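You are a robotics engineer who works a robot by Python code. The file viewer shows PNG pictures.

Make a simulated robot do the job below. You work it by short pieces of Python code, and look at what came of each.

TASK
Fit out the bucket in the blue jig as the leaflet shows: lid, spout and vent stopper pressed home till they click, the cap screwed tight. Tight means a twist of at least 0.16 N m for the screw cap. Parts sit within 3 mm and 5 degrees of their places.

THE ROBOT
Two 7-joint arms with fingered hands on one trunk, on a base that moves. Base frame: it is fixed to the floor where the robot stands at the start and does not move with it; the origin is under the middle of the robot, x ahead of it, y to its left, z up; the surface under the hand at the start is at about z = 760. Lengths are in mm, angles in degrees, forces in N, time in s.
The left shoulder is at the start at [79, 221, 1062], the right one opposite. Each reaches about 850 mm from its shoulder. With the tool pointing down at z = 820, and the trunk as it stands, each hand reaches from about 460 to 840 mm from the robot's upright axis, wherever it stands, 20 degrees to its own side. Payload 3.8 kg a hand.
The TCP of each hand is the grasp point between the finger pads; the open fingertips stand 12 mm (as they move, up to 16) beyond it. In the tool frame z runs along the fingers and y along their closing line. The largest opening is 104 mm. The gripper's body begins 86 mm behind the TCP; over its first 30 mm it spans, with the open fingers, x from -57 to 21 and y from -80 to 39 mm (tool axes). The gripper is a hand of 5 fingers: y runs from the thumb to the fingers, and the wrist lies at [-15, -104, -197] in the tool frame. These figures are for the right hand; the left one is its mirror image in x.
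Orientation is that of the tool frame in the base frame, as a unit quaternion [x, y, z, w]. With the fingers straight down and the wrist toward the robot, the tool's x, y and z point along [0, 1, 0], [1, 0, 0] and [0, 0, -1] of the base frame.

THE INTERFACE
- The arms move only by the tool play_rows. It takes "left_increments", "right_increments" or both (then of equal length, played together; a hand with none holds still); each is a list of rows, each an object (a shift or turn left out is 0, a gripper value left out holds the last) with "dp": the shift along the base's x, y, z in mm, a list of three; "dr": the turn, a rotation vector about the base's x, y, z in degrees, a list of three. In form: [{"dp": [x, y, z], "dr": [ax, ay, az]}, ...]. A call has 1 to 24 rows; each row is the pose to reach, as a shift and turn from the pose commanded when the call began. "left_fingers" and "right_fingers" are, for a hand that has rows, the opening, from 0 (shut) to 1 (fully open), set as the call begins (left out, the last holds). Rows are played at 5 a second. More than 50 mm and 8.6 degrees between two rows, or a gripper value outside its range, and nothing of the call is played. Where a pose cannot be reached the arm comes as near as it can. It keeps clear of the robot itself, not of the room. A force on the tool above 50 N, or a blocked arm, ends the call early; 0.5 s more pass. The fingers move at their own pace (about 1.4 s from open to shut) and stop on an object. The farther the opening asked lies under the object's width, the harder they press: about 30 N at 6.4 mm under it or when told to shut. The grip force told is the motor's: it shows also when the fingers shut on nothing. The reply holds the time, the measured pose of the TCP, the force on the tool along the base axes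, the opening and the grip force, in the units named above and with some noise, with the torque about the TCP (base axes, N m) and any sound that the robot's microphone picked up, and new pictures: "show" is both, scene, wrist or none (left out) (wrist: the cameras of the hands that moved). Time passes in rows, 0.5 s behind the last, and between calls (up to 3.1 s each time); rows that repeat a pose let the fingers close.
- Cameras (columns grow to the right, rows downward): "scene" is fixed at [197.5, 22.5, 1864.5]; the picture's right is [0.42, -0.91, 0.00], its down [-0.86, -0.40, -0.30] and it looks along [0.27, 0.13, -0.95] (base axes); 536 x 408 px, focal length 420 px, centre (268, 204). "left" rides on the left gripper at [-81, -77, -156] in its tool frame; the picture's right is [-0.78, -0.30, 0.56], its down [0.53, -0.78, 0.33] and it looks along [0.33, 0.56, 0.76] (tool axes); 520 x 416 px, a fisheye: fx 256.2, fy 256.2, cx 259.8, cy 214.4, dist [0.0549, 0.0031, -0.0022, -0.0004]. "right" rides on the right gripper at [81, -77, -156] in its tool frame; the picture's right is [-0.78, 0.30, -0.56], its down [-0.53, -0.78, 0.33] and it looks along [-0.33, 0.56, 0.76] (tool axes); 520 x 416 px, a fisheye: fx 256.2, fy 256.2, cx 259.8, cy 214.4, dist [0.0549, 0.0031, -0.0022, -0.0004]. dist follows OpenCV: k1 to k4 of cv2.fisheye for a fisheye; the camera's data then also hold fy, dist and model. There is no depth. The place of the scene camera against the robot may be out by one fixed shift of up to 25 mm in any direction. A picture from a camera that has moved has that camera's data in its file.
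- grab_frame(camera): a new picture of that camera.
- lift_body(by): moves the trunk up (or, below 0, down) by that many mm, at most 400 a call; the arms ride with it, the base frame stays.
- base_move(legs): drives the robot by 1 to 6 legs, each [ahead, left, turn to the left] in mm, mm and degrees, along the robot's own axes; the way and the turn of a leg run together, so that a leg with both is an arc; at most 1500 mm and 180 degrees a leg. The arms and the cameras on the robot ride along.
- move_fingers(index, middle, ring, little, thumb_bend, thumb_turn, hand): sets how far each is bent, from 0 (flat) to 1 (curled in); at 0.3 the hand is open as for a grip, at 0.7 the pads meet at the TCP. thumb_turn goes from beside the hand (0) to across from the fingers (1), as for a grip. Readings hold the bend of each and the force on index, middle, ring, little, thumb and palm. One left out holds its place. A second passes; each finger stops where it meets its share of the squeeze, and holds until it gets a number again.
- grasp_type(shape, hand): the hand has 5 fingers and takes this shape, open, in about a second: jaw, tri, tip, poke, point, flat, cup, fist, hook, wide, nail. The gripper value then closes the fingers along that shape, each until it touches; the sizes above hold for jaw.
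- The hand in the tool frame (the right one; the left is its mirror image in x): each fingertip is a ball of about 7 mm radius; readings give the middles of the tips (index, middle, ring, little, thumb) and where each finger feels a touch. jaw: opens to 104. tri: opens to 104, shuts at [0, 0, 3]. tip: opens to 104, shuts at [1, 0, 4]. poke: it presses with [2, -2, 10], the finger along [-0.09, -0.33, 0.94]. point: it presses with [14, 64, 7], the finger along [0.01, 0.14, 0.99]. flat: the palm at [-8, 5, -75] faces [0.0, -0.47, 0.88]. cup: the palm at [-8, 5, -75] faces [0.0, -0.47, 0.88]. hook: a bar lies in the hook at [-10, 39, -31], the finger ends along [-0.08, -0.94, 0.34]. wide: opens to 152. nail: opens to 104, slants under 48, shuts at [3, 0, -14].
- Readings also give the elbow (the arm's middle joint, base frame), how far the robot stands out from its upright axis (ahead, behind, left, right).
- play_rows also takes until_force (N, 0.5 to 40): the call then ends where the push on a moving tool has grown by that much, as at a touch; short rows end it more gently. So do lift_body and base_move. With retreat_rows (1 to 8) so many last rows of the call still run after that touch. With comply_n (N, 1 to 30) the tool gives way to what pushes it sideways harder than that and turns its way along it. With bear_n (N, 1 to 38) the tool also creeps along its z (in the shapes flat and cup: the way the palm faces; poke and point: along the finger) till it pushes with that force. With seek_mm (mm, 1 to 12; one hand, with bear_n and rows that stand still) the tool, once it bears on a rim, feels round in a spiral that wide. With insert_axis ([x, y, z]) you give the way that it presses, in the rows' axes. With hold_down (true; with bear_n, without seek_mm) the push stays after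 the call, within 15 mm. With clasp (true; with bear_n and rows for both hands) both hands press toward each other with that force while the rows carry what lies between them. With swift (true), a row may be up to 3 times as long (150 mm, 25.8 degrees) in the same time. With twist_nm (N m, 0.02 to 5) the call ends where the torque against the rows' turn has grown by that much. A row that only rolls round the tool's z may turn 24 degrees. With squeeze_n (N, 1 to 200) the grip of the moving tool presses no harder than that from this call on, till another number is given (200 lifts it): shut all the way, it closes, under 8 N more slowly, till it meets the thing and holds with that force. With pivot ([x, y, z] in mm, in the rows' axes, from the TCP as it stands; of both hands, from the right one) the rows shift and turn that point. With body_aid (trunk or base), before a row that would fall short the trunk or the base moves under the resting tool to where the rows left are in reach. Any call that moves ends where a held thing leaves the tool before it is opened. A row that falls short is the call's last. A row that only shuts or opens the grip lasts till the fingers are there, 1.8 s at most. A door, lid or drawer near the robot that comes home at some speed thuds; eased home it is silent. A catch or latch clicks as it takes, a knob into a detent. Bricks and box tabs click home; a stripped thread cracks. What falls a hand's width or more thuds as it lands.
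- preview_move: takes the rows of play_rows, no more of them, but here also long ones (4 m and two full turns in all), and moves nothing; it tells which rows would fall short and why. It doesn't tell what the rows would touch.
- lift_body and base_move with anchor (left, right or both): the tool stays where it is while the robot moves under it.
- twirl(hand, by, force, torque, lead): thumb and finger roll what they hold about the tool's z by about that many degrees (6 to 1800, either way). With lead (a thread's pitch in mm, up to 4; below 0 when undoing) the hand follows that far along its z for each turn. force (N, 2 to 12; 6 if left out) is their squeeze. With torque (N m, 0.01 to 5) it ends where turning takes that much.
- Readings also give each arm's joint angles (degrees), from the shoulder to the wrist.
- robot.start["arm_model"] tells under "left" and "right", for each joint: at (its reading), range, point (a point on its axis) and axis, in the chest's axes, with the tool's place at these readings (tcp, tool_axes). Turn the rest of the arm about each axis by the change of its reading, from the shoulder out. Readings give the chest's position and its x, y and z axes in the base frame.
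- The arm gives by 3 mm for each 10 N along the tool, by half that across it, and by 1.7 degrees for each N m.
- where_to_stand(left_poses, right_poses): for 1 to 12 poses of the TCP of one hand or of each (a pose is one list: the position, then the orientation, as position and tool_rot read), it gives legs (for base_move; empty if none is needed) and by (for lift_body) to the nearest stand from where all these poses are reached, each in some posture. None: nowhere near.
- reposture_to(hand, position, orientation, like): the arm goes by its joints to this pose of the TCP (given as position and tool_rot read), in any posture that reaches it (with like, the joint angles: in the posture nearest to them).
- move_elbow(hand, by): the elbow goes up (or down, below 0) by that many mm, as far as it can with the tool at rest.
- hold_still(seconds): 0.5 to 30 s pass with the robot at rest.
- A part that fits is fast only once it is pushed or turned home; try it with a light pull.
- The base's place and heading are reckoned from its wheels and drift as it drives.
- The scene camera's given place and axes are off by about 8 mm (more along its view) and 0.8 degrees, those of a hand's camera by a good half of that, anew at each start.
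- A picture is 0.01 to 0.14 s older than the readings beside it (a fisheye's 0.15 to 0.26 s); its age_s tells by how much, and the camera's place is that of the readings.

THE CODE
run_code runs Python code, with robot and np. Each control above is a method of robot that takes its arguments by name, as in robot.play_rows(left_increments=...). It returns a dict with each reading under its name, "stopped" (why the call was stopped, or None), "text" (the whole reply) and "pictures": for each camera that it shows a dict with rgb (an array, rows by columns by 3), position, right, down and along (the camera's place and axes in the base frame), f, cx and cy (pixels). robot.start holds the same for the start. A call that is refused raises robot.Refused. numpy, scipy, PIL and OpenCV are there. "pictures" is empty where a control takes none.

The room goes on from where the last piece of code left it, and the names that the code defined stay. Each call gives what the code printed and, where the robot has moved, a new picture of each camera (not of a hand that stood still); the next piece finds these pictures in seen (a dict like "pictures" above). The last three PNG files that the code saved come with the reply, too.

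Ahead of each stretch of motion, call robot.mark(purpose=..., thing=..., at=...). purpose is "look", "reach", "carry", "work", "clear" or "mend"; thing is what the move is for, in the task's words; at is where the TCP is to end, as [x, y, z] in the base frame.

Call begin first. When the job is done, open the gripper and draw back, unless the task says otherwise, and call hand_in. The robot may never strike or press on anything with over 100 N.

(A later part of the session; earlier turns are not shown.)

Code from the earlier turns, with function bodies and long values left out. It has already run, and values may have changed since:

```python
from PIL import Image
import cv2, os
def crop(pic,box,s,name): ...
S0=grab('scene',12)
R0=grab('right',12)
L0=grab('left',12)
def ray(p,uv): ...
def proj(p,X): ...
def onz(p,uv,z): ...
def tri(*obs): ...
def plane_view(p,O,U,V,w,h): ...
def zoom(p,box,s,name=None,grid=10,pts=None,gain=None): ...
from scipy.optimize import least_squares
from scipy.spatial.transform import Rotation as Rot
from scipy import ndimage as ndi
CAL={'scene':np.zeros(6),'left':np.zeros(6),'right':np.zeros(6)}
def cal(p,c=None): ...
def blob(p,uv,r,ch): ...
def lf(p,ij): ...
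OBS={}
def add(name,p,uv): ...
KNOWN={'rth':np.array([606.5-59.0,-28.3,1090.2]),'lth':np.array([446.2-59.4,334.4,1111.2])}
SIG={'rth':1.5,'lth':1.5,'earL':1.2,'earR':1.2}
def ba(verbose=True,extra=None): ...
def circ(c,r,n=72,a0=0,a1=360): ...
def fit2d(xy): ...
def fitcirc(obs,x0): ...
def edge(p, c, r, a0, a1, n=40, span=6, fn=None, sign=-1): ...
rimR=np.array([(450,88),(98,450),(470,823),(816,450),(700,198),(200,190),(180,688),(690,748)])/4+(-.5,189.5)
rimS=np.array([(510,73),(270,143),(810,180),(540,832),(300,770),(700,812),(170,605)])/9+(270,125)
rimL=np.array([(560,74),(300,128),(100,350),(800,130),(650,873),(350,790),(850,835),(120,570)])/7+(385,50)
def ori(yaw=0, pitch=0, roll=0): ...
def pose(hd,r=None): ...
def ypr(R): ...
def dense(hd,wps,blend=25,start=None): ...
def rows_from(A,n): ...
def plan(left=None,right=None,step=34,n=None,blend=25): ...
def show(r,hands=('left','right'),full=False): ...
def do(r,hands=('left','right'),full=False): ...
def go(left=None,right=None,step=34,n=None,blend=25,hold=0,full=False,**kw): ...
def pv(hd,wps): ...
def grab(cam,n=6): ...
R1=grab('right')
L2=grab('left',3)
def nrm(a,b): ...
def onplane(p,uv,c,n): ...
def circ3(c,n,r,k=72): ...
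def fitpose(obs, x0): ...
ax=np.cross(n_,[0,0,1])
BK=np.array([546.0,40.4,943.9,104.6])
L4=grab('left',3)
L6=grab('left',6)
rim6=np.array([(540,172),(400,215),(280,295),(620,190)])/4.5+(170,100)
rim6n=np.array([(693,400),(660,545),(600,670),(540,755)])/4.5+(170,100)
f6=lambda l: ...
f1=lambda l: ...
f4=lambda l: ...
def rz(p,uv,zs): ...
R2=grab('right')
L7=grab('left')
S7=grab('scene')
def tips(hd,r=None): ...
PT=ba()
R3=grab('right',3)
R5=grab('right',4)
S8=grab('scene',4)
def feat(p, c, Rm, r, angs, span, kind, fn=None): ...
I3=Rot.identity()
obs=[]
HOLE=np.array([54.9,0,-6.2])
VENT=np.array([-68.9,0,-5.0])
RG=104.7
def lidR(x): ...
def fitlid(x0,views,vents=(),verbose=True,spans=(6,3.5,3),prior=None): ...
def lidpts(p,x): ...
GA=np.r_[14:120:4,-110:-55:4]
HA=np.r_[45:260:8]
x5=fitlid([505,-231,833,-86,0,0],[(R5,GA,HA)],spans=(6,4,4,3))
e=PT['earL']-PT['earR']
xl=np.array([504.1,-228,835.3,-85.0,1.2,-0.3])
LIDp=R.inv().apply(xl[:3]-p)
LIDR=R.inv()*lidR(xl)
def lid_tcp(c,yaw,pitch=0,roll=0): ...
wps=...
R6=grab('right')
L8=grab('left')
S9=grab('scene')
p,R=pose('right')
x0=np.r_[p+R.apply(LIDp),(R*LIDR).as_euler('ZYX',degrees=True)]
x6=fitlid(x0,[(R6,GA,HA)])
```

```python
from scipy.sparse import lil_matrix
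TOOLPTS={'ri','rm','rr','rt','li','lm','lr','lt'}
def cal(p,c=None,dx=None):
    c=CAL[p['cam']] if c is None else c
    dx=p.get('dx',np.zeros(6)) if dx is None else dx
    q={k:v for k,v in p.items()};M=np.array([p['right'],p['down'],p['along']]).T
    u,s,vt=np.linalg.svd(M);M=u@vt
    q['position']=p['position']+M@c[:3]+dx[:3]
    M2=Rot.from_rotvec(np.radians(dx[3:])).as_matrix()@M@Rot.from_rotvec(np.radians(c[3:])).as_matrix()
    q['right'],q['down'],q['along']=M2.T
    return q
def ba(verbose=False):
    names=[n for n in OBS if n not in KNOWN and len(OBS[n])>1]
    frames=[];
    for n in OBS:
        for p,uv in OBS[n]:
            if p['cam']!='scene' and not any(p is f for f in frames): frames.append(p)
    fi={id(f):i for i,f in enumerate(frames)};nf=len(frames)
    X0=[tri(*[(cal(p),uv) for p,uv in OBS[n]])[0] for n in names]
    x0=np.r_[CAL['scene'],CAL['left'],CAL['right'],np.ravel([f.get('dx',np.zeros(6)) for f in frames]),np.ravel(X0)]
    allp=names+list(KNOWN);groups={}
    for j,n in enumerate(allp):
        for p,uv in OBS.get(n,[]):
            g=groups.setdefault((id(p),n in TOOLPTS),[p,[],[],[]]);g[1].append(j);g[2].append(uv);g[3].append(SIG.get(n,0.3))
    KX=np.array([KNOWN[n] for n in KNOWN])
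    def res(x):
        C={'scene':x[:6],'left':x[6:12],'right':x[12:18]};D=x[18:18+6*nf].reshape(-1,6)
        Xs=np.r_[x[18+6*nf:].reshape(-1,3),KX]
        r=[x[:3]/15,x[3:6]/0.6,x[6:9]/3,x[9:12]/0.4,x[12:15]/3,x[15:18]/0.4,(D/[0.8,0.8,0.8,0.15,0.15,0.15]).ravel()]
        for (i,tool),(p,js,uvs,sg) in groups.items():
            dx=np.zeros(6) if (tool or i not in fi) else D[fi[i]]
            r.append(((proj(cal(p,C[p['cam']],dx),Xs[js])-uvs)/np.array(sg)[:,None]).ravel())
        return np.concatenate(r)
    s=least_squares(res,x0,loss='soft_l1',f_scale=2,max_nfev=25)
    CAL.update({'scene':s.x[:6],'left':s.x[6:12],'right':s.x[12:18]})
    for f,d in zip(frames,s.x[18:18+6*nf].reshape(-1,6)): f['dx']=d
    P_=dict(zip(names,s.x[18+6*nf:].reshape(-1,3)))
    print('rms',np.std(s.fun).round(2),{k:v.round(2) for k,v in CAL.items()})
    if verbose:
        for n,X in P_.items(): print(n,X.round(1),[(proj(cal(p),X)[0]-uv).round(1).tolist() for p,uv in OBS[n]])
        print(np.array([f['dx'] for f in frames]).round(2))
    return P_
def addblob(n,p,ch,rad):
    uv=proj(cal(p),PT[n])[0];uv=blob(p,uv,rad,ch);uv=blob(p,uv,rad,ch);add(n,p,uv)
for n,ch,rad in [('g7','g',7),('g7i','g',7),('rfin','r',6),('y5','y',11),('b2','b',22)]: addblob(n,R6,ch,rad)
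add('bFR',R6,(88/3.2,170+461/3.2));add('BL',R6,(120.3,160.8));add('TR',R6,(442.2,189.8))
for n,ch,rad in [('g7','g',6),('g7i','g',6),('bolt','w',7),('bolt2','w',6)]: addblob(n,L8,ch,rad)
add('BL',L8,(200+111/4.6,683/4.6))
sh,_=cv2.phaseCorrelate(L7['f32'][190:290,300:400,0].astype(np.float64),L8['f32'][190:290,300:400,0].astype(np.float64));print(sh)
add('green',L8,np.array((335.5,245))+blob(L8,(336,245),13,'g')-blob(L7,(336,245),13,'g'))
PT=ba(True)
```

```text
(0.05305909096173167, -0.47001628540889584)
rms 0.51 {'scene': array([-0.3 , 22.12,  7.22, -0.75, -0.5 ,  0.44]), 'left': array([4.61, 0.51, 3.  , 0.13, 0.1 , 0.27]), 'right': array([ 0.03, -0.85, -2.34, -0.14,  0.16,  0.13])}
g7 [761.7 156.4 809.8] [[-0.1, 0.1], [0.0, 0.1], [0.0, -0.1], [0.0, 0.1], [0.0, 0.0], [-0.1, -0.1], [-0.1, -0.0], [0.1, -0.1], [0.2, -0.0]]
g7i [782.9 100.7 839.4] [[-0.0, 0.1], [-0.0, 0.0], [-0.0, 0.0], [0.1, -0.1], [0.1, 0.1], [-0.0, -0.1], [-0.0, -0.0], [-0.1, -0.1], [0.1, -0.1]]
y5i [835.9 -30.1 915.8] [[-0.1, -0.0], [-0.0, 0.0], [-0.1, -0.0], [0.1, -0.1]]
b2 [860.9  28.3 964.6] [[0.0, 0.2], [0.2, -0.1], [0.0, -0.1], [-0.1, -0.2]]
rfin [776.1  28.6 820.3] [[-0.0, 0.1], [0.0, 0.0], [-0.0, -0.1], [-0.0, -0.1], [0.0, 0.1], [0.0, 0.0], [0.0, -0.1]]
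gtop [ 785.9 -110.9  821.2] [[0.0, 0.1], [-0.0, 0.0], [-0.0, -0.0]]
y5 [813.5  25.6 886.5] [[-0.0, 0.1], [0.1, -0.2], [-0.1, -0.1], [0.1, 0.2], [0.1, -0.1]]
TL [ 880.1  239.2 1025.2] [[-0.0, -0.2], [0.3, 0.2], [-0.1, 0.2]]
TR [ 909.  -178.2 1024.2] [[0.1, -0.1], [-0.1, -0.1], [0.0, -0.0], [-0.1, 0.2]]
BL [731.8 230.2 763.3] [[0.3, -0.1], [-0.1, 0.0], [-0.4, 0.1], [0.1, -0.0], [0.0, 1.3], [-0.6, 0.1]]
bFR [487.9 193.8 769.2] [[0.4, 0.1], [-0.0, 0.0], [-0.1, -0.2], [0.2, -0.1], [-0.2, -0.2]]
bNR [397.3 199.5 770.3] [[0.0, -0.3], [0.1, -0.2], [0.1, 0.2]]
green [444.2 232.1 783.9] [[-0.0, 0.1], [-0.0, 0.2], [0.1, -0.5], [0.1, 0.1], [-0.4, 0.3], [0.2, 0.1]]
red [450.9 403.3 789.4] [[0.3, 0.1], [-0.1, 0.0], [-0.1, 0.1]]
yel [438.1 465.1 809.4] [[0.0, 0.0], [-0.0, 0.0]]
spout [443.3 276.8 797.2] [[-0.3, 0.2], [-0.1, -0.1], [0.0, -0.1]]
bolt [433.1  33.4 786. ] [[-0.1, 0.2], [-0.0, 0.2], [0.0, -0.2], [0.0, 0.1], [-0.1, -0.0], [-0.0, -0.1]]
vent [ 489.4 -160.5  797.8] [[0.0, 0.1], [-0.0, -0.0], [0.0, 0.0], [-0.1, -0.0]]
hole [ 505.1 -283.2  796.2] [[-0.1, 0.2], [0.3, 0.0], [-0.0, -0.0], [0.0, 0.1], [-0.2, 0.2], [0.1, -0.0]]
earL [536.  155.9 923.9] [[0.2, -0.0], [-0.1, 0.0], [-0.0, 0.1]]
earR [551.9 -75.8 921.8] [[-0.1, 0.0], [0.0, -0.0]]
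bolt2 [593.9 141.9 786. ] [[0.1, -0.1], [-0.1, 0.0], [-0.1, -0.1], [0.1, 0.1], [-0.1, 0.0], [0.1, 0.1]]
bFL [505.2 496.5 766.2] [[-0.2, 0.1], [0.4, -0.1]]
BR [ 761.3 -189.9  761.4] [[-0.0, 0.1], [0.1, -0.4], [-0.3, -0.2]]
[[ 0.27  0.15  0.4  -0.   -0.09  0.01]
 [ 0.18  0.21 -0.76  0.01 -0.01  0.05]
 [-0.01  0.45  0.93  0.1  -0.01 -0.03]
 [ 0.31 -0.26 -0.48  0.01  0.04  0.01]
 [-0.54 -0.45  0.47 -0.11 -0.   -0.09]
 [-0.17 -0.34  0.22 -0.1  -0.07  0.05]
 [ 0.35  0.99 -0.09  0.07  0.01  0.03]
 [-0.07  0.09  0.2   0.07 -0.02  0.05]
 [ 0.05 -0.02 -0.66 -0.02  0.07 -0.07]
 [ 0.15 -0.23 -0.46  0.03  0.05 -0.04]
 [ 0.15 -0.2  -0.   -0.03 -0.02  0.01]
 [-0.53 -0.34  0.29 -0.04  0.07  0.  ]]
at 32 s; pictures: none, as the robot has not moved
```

```python
c0=np.array([545.8,40.8,944])
eR=feat(R0,c0,I3,104.3,np.r_[-60:70:5,115:215:5],4,-1,fn=lambda a:a[...,0])
eS=feat(S7,c0,I3,104.3,np.r_[-70:-15:4,25:75:4],5,-1,fn=lambda a:a[...,0])
eL=feat(L0,c0,I3,104.3,np.r_[-110:-70:4],4,-1,fn=lambda a:a[...,0])
print('R0',fit2d(onz(cal(R0),eR,944)[:,:2]))
B,e=fitcirc([(R0,eR),(S7,eS),(L0,eL),(L6,rim6)],[545,40,944,104]);print('bucket',B,e)
for p,uv in [(R0,eR),(S7,eS),(L0,eL),(L6,rim6),(L6,rim6n)]: print((np.hypot(*(onz(cal(p),uv,B[2])[:,:2]-B[:2]).T)-B[3]).round(1))
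print('R6 only');xa=fitlid(x6,[(R6,GA,HA)])
gL=np.array([(140,126),(200,117),(300,86),(400,44),(490,4)])/4.6+(200,0)
def extra(x):
    Rm=lidR(x);n=Rm.apply([0,0,1]);return (np.linalg.norm(onplane(cal(L8),gL,x[:3],n)-x[:3],axis=1)-RG)*1.5
xb=fitlid(xa,[(R6,GA,HA),(S9,np.r_[60:260:6],np.r_[100:200:15])],[(S9,blob(S9,(318.5,198.3),4,'k'))],prior=extra)
print(extra(xb)/1.5)
zoom(S9,(270,115,395,245),9,'b.png',pts=lidpts(S9,xb))
zoom(L8,(200,0,460,150),4.6,'c.png',pts=lidpts(L8,xb)+[proj(cal(L8),circ(B[:3],B[3]))])
```

```text
R0 (array([545.45,  40.47]), np.float64(104.26516261668733))
bucket [545.64  40.4  940.32 105.54] 0.7996993482957894
[ 0.2 -0.1 -0.2 -0.1  0.1  0.1  0.2 -0.2  0.2  0.  -0.1 -0.3  0.1  0.   0.1  0.   0.1  0.5 -0.3  0.4 -0.3 -0.1  0.  -0.2 -0.2 -0.4 -0.1 -0.6 -0.2 -0.  -0.1
 -0.   0.1  0.   0.1  0.2  0.  -0.2 -0.1 -0.1 -0.2 -0.1 -0.   0.1  0.2 -0. ]
[ 0.3  0.3 -0.9  0.2 -0.1 -0.3  0.1 -0.3 -0.3 -0.  -0.2 -0.5 -0.2  0.1 -0.2 -0.   0.6 -0.3  0.9  0.7  0.3 -0.1  0.3  0.2  0.1  0.1  0.5]
[1.2 1.7 1.5 1.9 2.4]
[-2.2 -4.5 -1.7 -1.8]
[-4.7 -4.8 -4.6 -4.5]
R6 only
lid [544.01  42.7  970.32   3.45  -0.96  -0.56] n [35, 27] mad 0.1
lid [544.26  43.01 969.32   2.81  -1.08  -1.22] n [35, 27, 34, 7] mad 0.22
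[ 1.56  2.1   1.91  0.6  -0.12]
at 32 s; pictures: b.png, c.png
```

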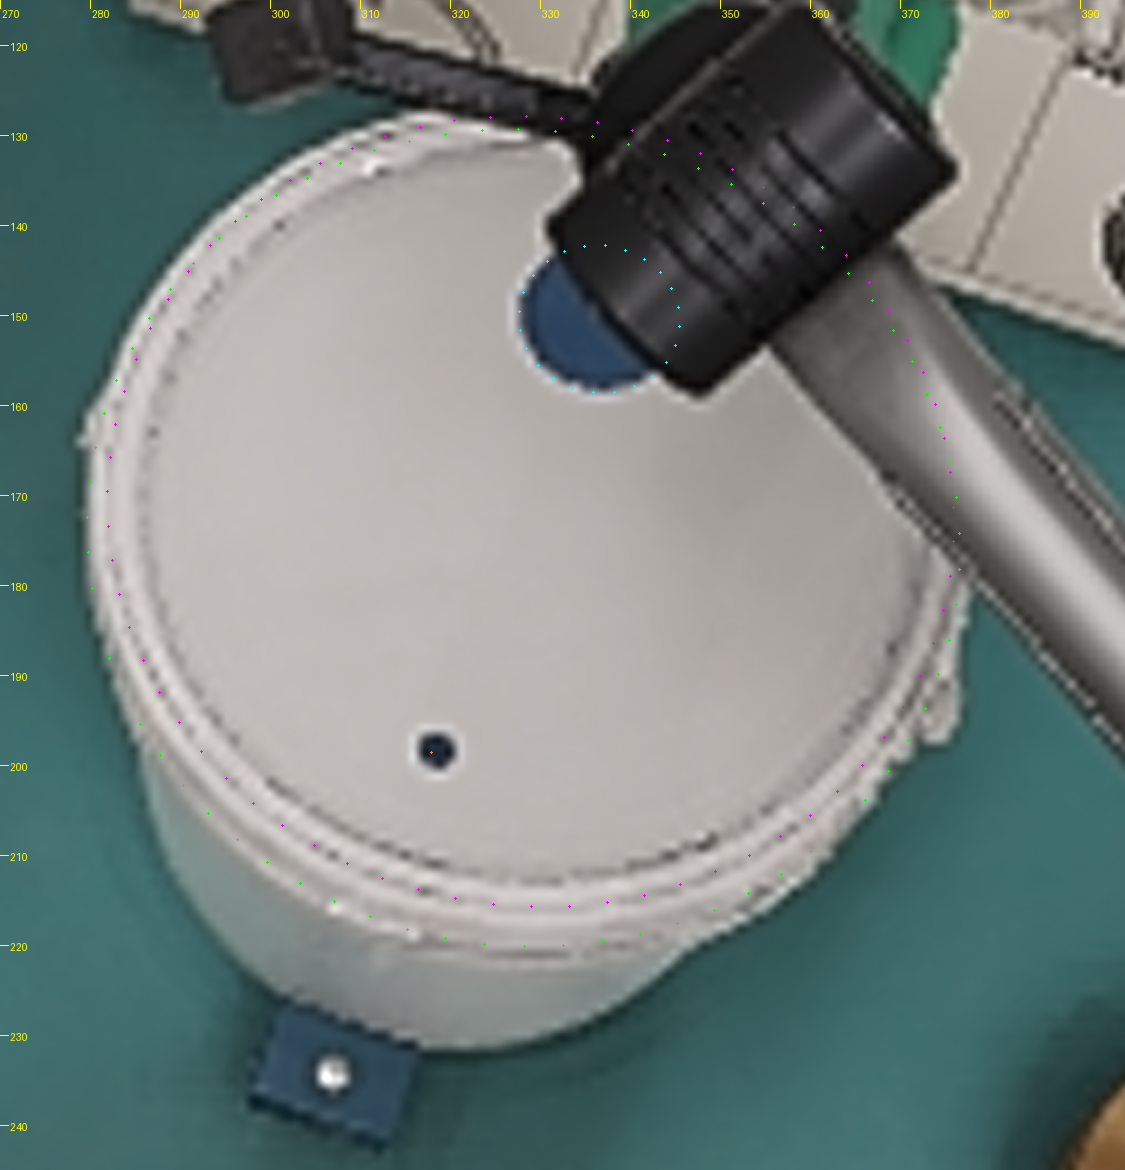

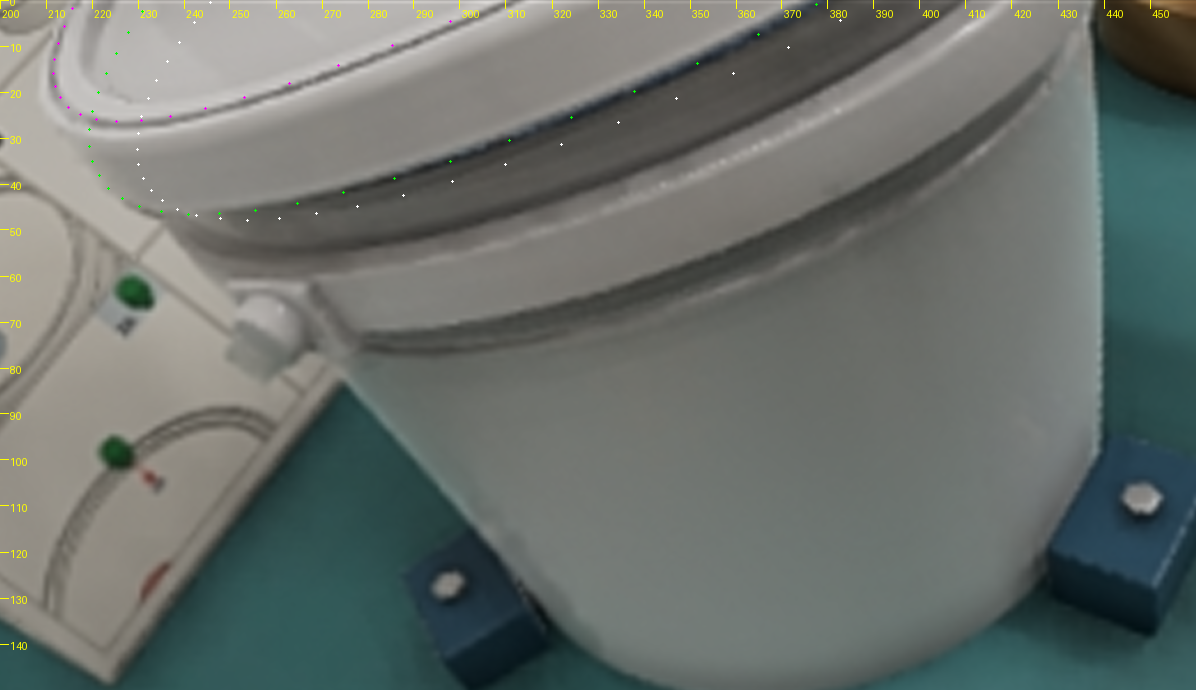

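```python
p,R=pose('right');piv=(xb[:3]-p).tolist()
rows=[{'dp':[1.3*f,-2.6*f,-z],'dr':[1.0*f,1.1*f,0.8*f]} for f,z in [(0.6,1),(1,3),(1,6),(1,9),(1,12),(1,15),(1,17),(1,19),(1,21),(1,23)]]
r=do(robot.play_rows(right_increments=rows,pivot=piv,until_force=4),['right'],True)
R7=grab('right');L9=grab('left');S10=grab('scene')
p,R=pose('right');x0=np.r_[p+R.apply(LIDp),(R*LIDR).as_euler('ZYX',degrees=True)];print(x0)
x7=fitlid(x0,[(R7,GA,HA)])
zoom(S10,(270,115,395,245),9,'b.png',pts=lidpts(S10,x7))
zoom(L9,(200,0,460,150),4.6,'c.png',pts=lidpts(L9,x7)+[proj(cal(L9),circ([545.5,40.4,944],104.3))])
```

```text
t 34.7 stopped: None
  | right joints allow a turn about the tool's z of: [60.0, -30.0]
right [640.9  46.  944.9] ypr [6.9 2.3 1.2] F [0.9, 0.3, 2.3] T [0.01, 0.0, 0.01] w 23.3 g 30.0 ff [16.6, 8.6, 5.4, 0.1, 28.7, 0.0] q [119.3, 12.7, -97.0, 74.3, -103.4, 70.2, -120.7]
   tips [[4.6, 21.4, 4.1], [-10.7, 20.5, 2.5], [-26.8, 15.5, 0.2], [-42.5, 17.6, -11.6], [0.2, -21.6, 3.6]] bend [0.59, 0.6, 0.63, 0.64, 0.59, 1.0] elbow [363.5, -255.3, 1132.5]
[546.7   37.34 951.09   4.77   0.54   1.08]
lid [544.67  38.45 951.11   3.79   0.25   0.51] n [35, 27] mad 0.1
at 35 s; pictures: scene, right, b.png, c.png
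```

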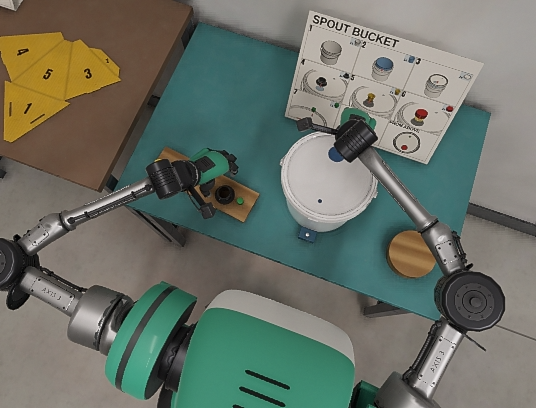

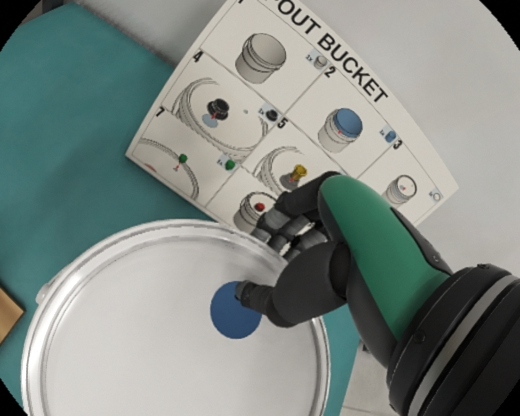

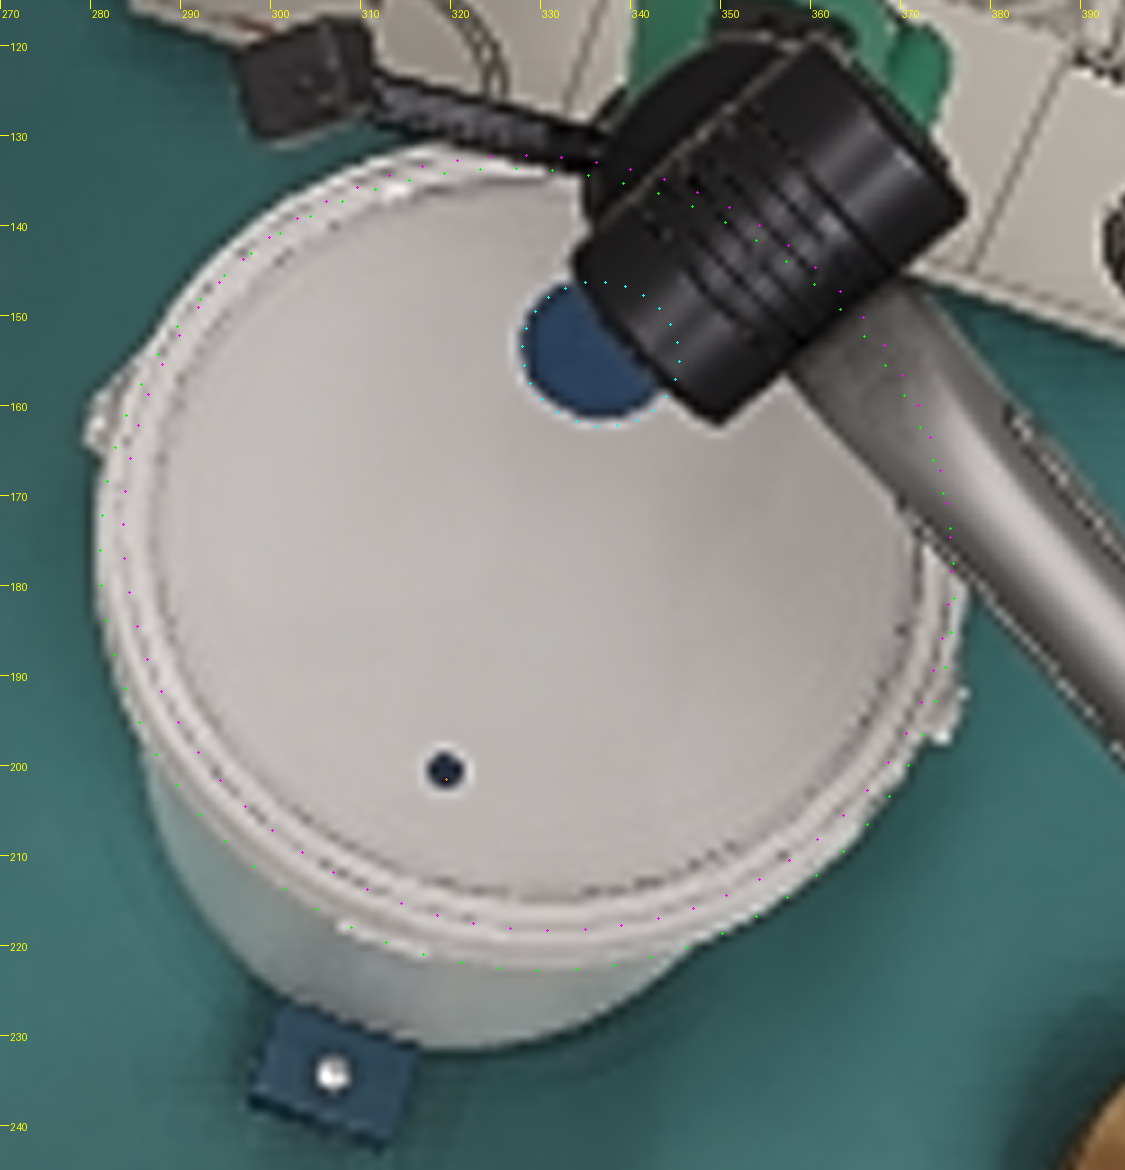

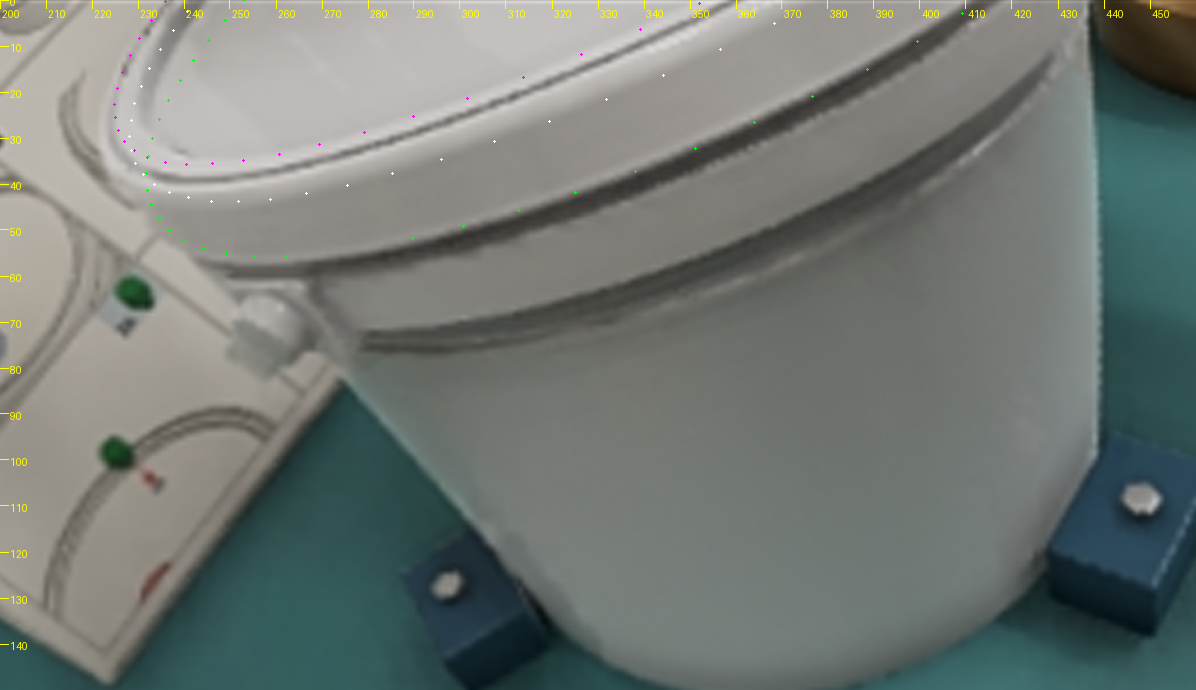

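```python
robot.mark(purpose='clear',thing='lid',at=[635,46,975])
r=do(robot.play_rows(right_increments=[{'dp':[0,0,z]} for z in (0,0,0,5,14,24,30)],right_fingers=0.42),['right'])
robot.mark(purpose='reach',thing='lid',at=[545,42,958])
r=go(right=[([560,43,978],ori(7,0)),([544.5,42,960],ori(7,0))],right_fingers=0.0,step=20,blend=15,full=True)
R8=grab('right',4);L10=grab('left',4)
zoom(L10,(200,0,460,150),4.6,'c.png')
```

```text
t 37.4 stopped: None
  | right joints allow a turn about the tool's z of: [60.0, -30.0]
right [638.3  46.4 972.8] ypr [6.9 2.5 1.1] F [-0.6, -0.6, -0.2] T [0.0, 0.01, -0.02] w 44.0 g 0.0 ff [0.0, 0.0, 0.0, 0.1, 0.0, 0.0] q [121.3, 12.2, -95.2, 72.7, -101.3, 72.6, -122.9]
t 39.3 stopped: None
  | right joints allow a turn about the tool's z of: [100.0, -50.0]
right [545.6  41.3 959.2] ypr [ 7.1 -0.   0.2] F [-0.6, 0.1, -0.2] T [0.02, 0.02, 0.01] w 0.0 g 0.0 ff [0.1, 0.1, 0.1, 0.0, 0.0, 0.0] q [125.1, 21.3, -97.2, 100.0, -106.2, 76.0, -104.6]
   tips [[5.8, 3.6, 3.9], [-11.2, 4.4, 4.2], [-26.9, 5.0, -0.6], [-43.2, 6.3, -11.9], [0.0, -8.9, 3.0]] bend [0.71, 0.71, 0.71, 0.71, 0.69, 1.0] elbow [342.6, -296.6, 1160.9]
at 39 s; pictures: scene, right, c.png
```

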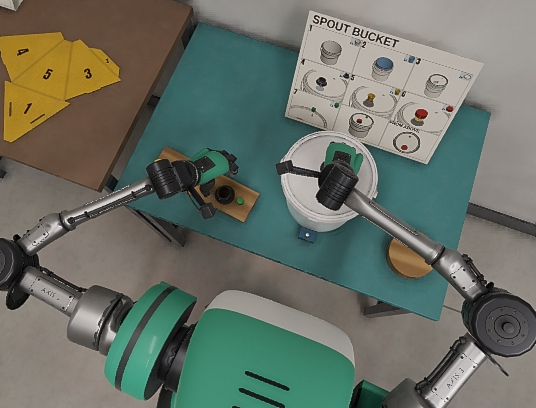

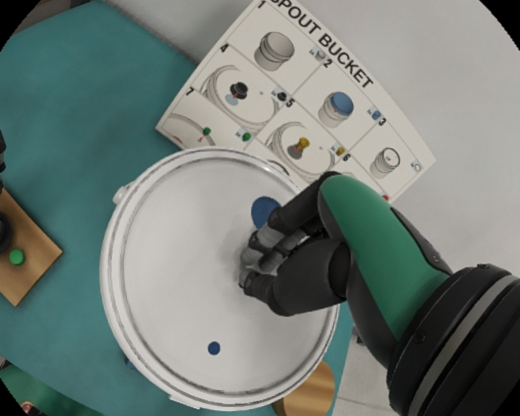

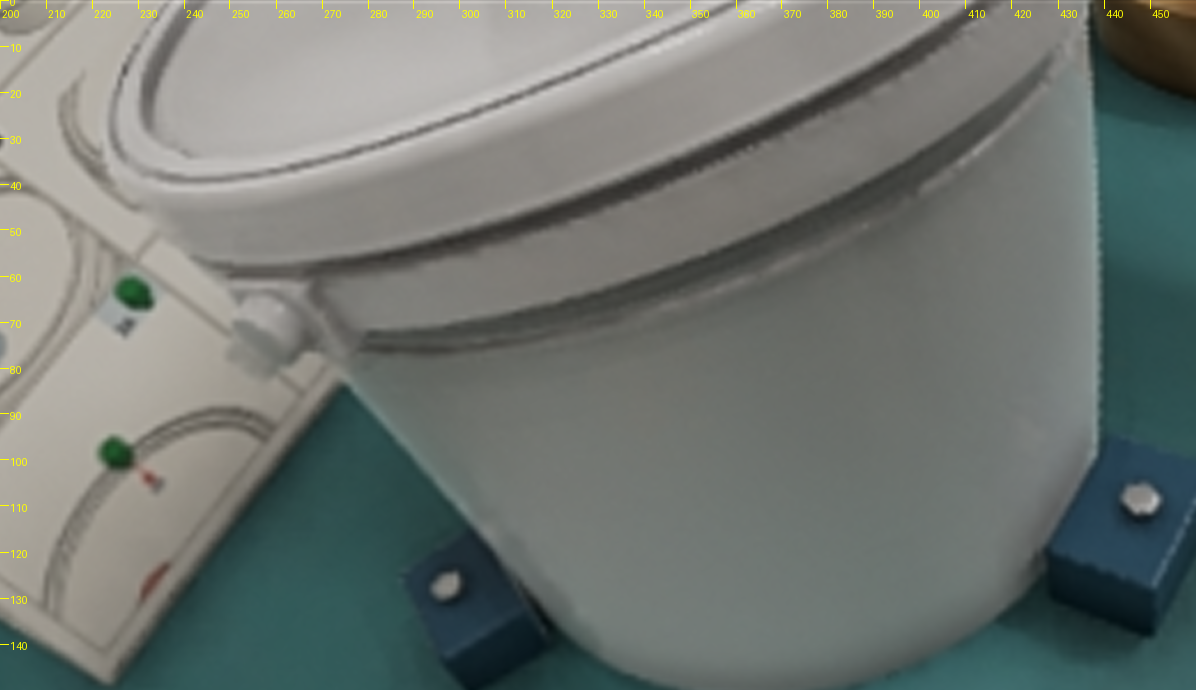

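```python
robot.mark(purpose='work',thing='lid',at=[545,41,950])
r=do(robot.play_rows(right_increments=[{'dp':[0,0,0]}]*8,bear_n=36),['right'],True)
R9=grab('right',4);L11=grab('left',4)
zoom(L11,(200,0,460,150),4.6,'c.png')
```

```text
t 41.0 stopped: None
  | right joints allow a turn about the tool's z of: [110.0, -50.0]
right [547.7  41.5 957.3] ypr [ 6.8 -1.6  0.8] F [2.3, -3.2, 36.4] T [0.13, -0.16, -0.01] w 0.0 g 30.2 ff [56.2, 0.1, 0.0, 0.0, 0.0, 0.0] q [124.4, 21.6, -97.5, 100.6, -108.3, 74.9, -103.2]
   tips [[6.0, 1.2, 3.7], [-9.6, 0.1, 3.0], [-26.9, 5.0, -0.6], [-43.2, 6.3, -11.9], [-1.4, -0.1, 0.6]] bend [0.71, 0.72, 0.71, 0.71, 0.75, 1.0] elbow [344.1, -300.2, 1160.6]
at 41 s; pictures: scene, c.png
```

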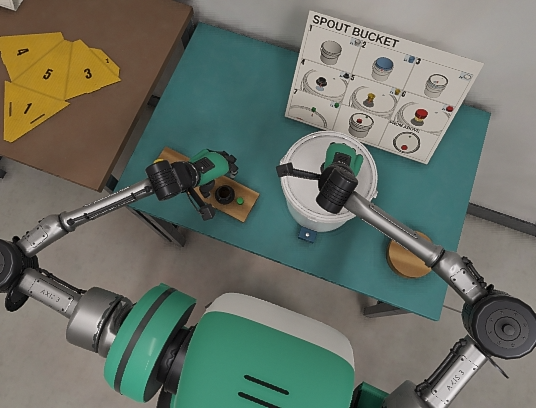

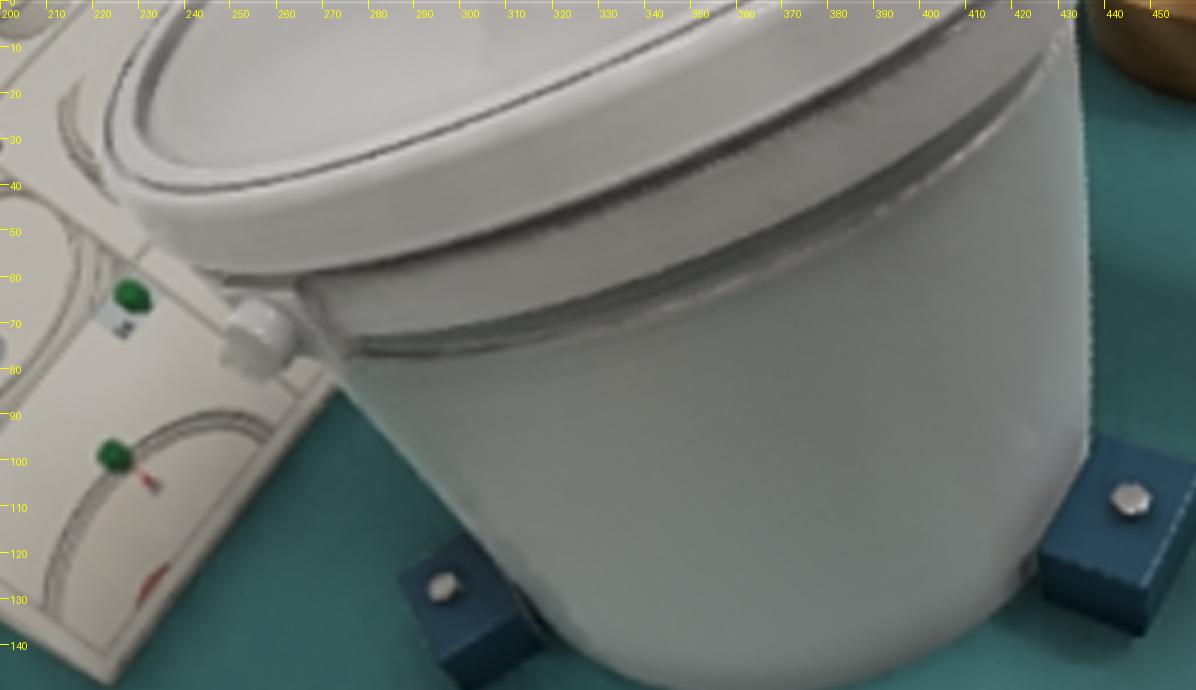

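```python
print(r['text'])
GA2=np.r_[25:250:4]
x8=fitlid([545.5,40.4,951,4,0,0],[(R8,GA2,np.r_[0:170:10])],[(R8,blob(R8,(214,348),10,'k'))])
x9=fitlid(x8,[(R9,GA2,np.r_[0:170:10])],[(R9,blob(R9,proj(cal(R9),x8[:3]+lidR(x8).apply(VENT))[0],11,'k'))])
zoom(R9,(80,130,360,416),4,'a.png',grid=20,pts=lidpts(R9,x9))
S11=grab('scene',6)
zoom(S11,(280,0,500,175),6,'b.png')
```

```text
time_s: 41.0
left_position: [439.4, 277.1, 884.4]
left_tool_rot: [0.819, 0.574, 0.0, 0.001]
left_force: [0.3, -0.1, -0.5]
left_mean force: [-0.05, 0.02, -0.12]
left_ft_torque: [0.0, -0.02, 0.01]
left_gripper_width: 64.7
left_grip_force: 0.1
left_shape: jaw
left_bend: [0.46, 0.46, 0.46, 0.46, 0.44, 1.0]
left_finger forces: [0.1, 0.0, 0.0, 0.0, 0.0, 0.0]
left_fingertips: [[-5.6, 38.3, 3.6], [11.3, 38.2, 4.3], [26.7, 37.8, 1.4], [42.9, 41.0, -12.6], [-0.8, -39.8, 2.6]]
left_joint angles: [70.4, 97.0, -54.3, 135.6, 80.0, -54.5, 24.6]
left_elbow: [76.9, 512.9, 1083.7]
right_position: [547.7, 41.5, 957.3]
right_tool_rot: [0.664, 0.748, 0.015, 0.004]
right_force: [2.3, -3.2, 36.4]
right_mean force: [1.89, -2.07, 24.57]
right_ft_torque: [0.13, -0.16, -0.01]
right_gripper_width: 0.0
right_grip_force: 30.2
right_shape: jaw
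right_bend: [0.71, 0.72, 0.71, 0.71, 0.75, 1.0]
right_finger forces: [56.2, 0.1, 0.0, 0.0, 0.0, 0.0]
right_fingertips: [[6.0, 1.2, 3.7], [-9.6, 0.1, 3.0], [-26.9, 5.0, -0.6], [-43.2, 6.3, -11.9], [-1.4, -0.1, 0.6]]
right_touch: [[3.9, 3.4, 6.6], -, -, -, -]
right_joint angles: [124.4, 21.6, -97.5, 100.6, -108.3, 74.9, -103.2]
right_elbow: [344.1, -300.2, 1160.6]
right joints allow a turn about the tool's z of: [110.0, -50.0]
trunk travel left (down, up): [-150.0, 306.0]
robot x, y, heading: [0.2, 0.4, -0.2]
stands out: [593.0, 316.0, 583.0, 363.0]
chest position: [37.1, -0.6, 1072.4]
chest axes: [[0.9713, 0.0001, -0.2381], [0.0001, 1.0, 0.0008], [0.2381, -0.0008, 0.9713]]
lid [544.72  38.94 949.06   3.76   0.23   0.21] n [57, 17] mad 0.19
lid [544.74  38.96 948.89   3.98  -0.26   0.21] n [53, 17] mad 0.19
at 41 s; pictures: a.png, b.png
```

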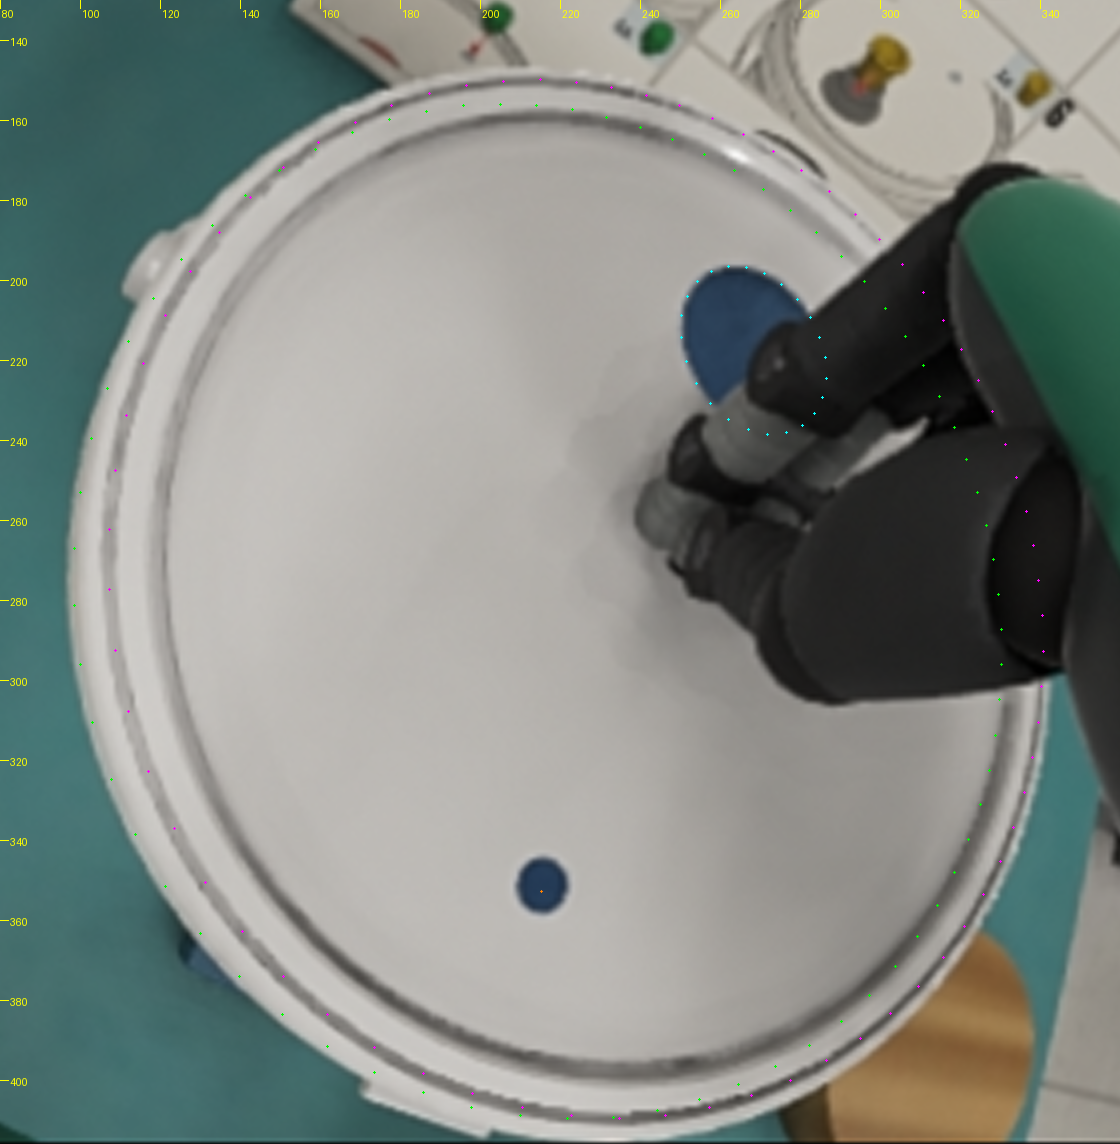

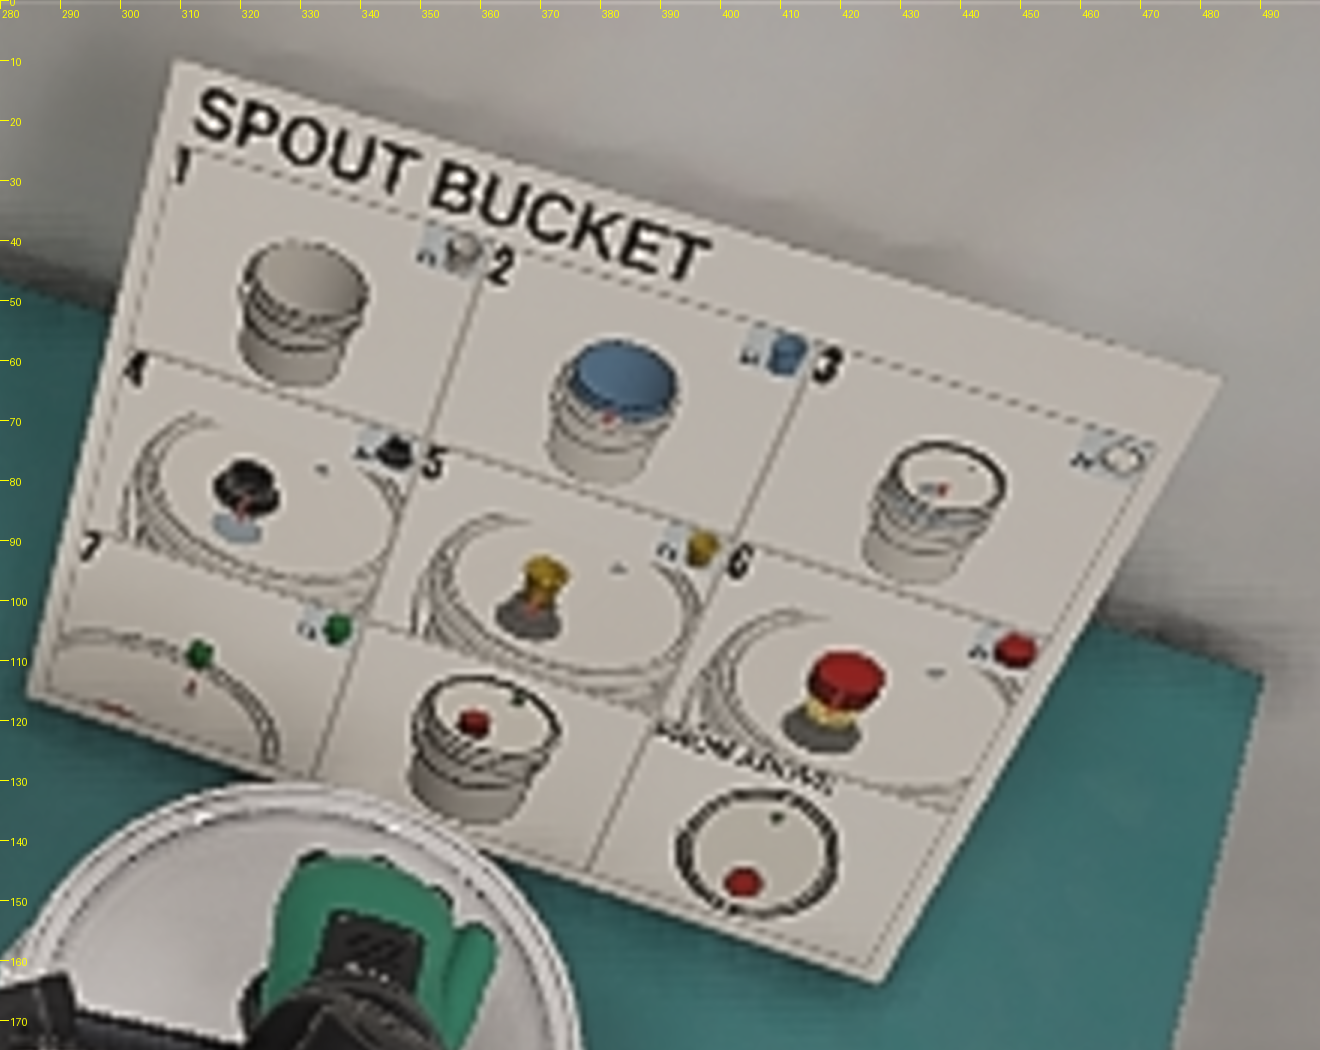

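```python
O_=PT['TL'];U_=PT['TR']-O_;V_=PT['BL']-O_
def panel(p,u0,v0,u1,v1,s=1.0):
    W=int((u1-u0)*np.linalg.norm(U_)*4*s);H=int((v1-v0)*np.linalg.norm(V_)*4*s)
    return plane_view(cal(p),O_+u0*U_+v0*V_,U_*(u1-u0)/W,V_*(v1-v0)/H,W,H)
a=np.hstack([panel(R7,0.02,0.14,0.34,0.7),panel(R7,0.34,0.14,0.66,0.7)])
Image.fromarray(a).save('a.png')
Image.fromarray(panel(L2,0.34,0.66,0.66,1.0,1.6)).save('b.png')
Image.fromarray(panel(S11,0.34,0.66,1.0,1.0,1)).save('c.png')
g=robot.grab_frame(camera='scene');print(g['text'][:600])
```

```text
taken
at 41 s; pictures: a.png, b.png, c.png
```

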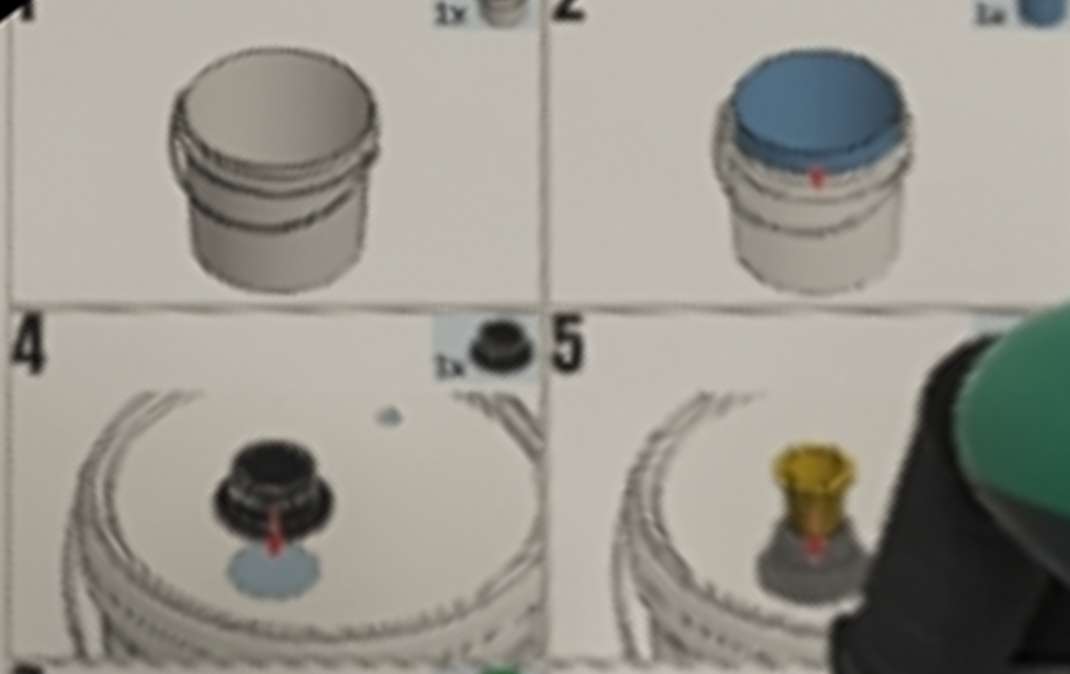

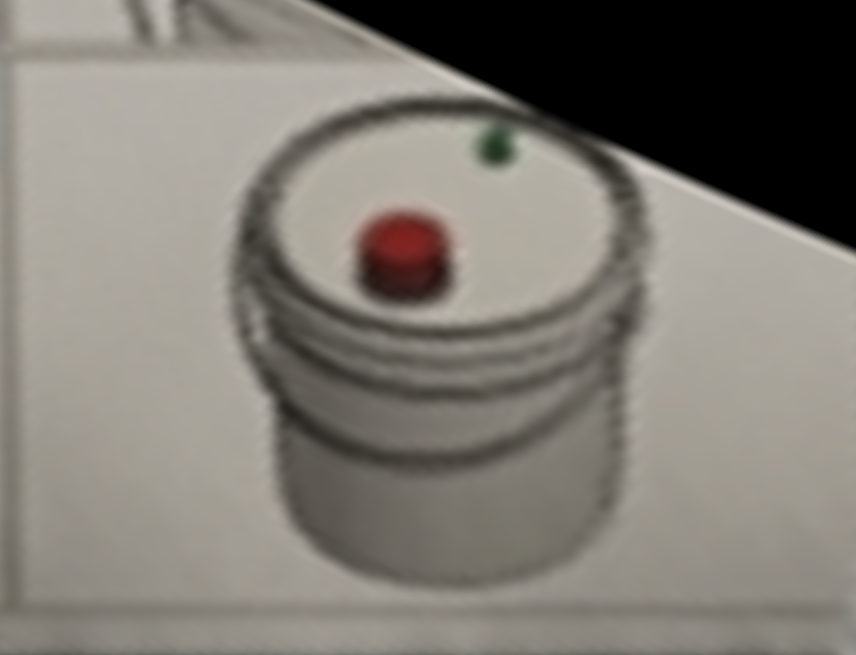

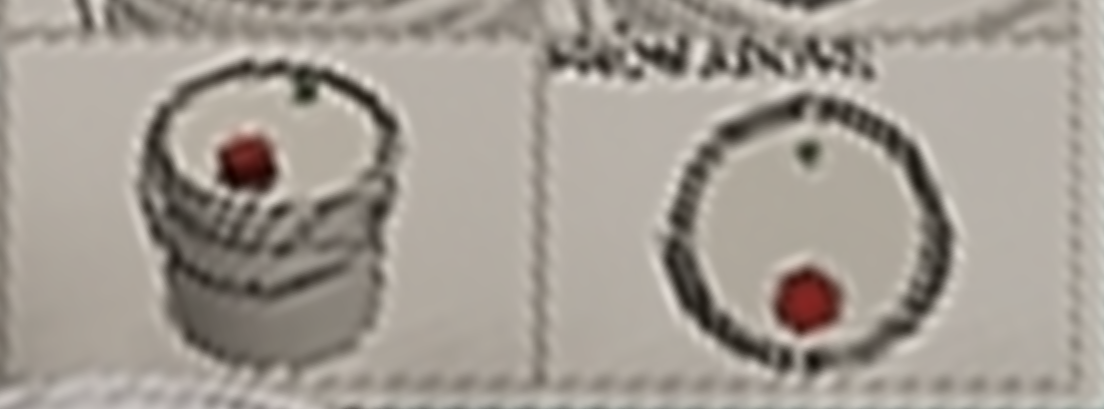

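```python
import matplotlib
matplotlib.use('Agg')
import matplotlib.pyplot as plt
def side(p,angs,rad=110,z0=895,z1=960):
    z=np.arange(z0,z1,0.1);out=[]
    for a in np.radians(angs):
        uv=proj(cal(p),np.c_[np.full(len(z),545.5+rad*np.cos(a)),np.full(len(z),40.4+rad*np.sin(a)),z])
        out.append(ndi.map_coordinates(p['f32'].mean(2),[uv[:,1],uv[:,0]],order=3))
    return z,np.mean(out,0)
L12=grab('left',6)
fig,ax=plt.subplots(2,1,figsize=(13,9))
for k,angs in enumerate([np.r_[108:120:1],np.r_[135:145:1]]):
    for nm,p in [('before',L10),('after',L11),('now',L12),('no lid',L7)]:
        z,v=side(p,angs);ax[k].plot(z,v,label=nm)
    ax[k].legend();ax[k].grid();ax[k].set_xticks(np.arange(895,961,2))
plt.savefig('a.png')
```

```text
Traceback (most recent call last):
  File "code34", line 2, in <module>
    import matplotlib
ModuleNotFoundError: No module named 'matplotlib'
at 41 s; pictures: none, as the robot has not moved
```

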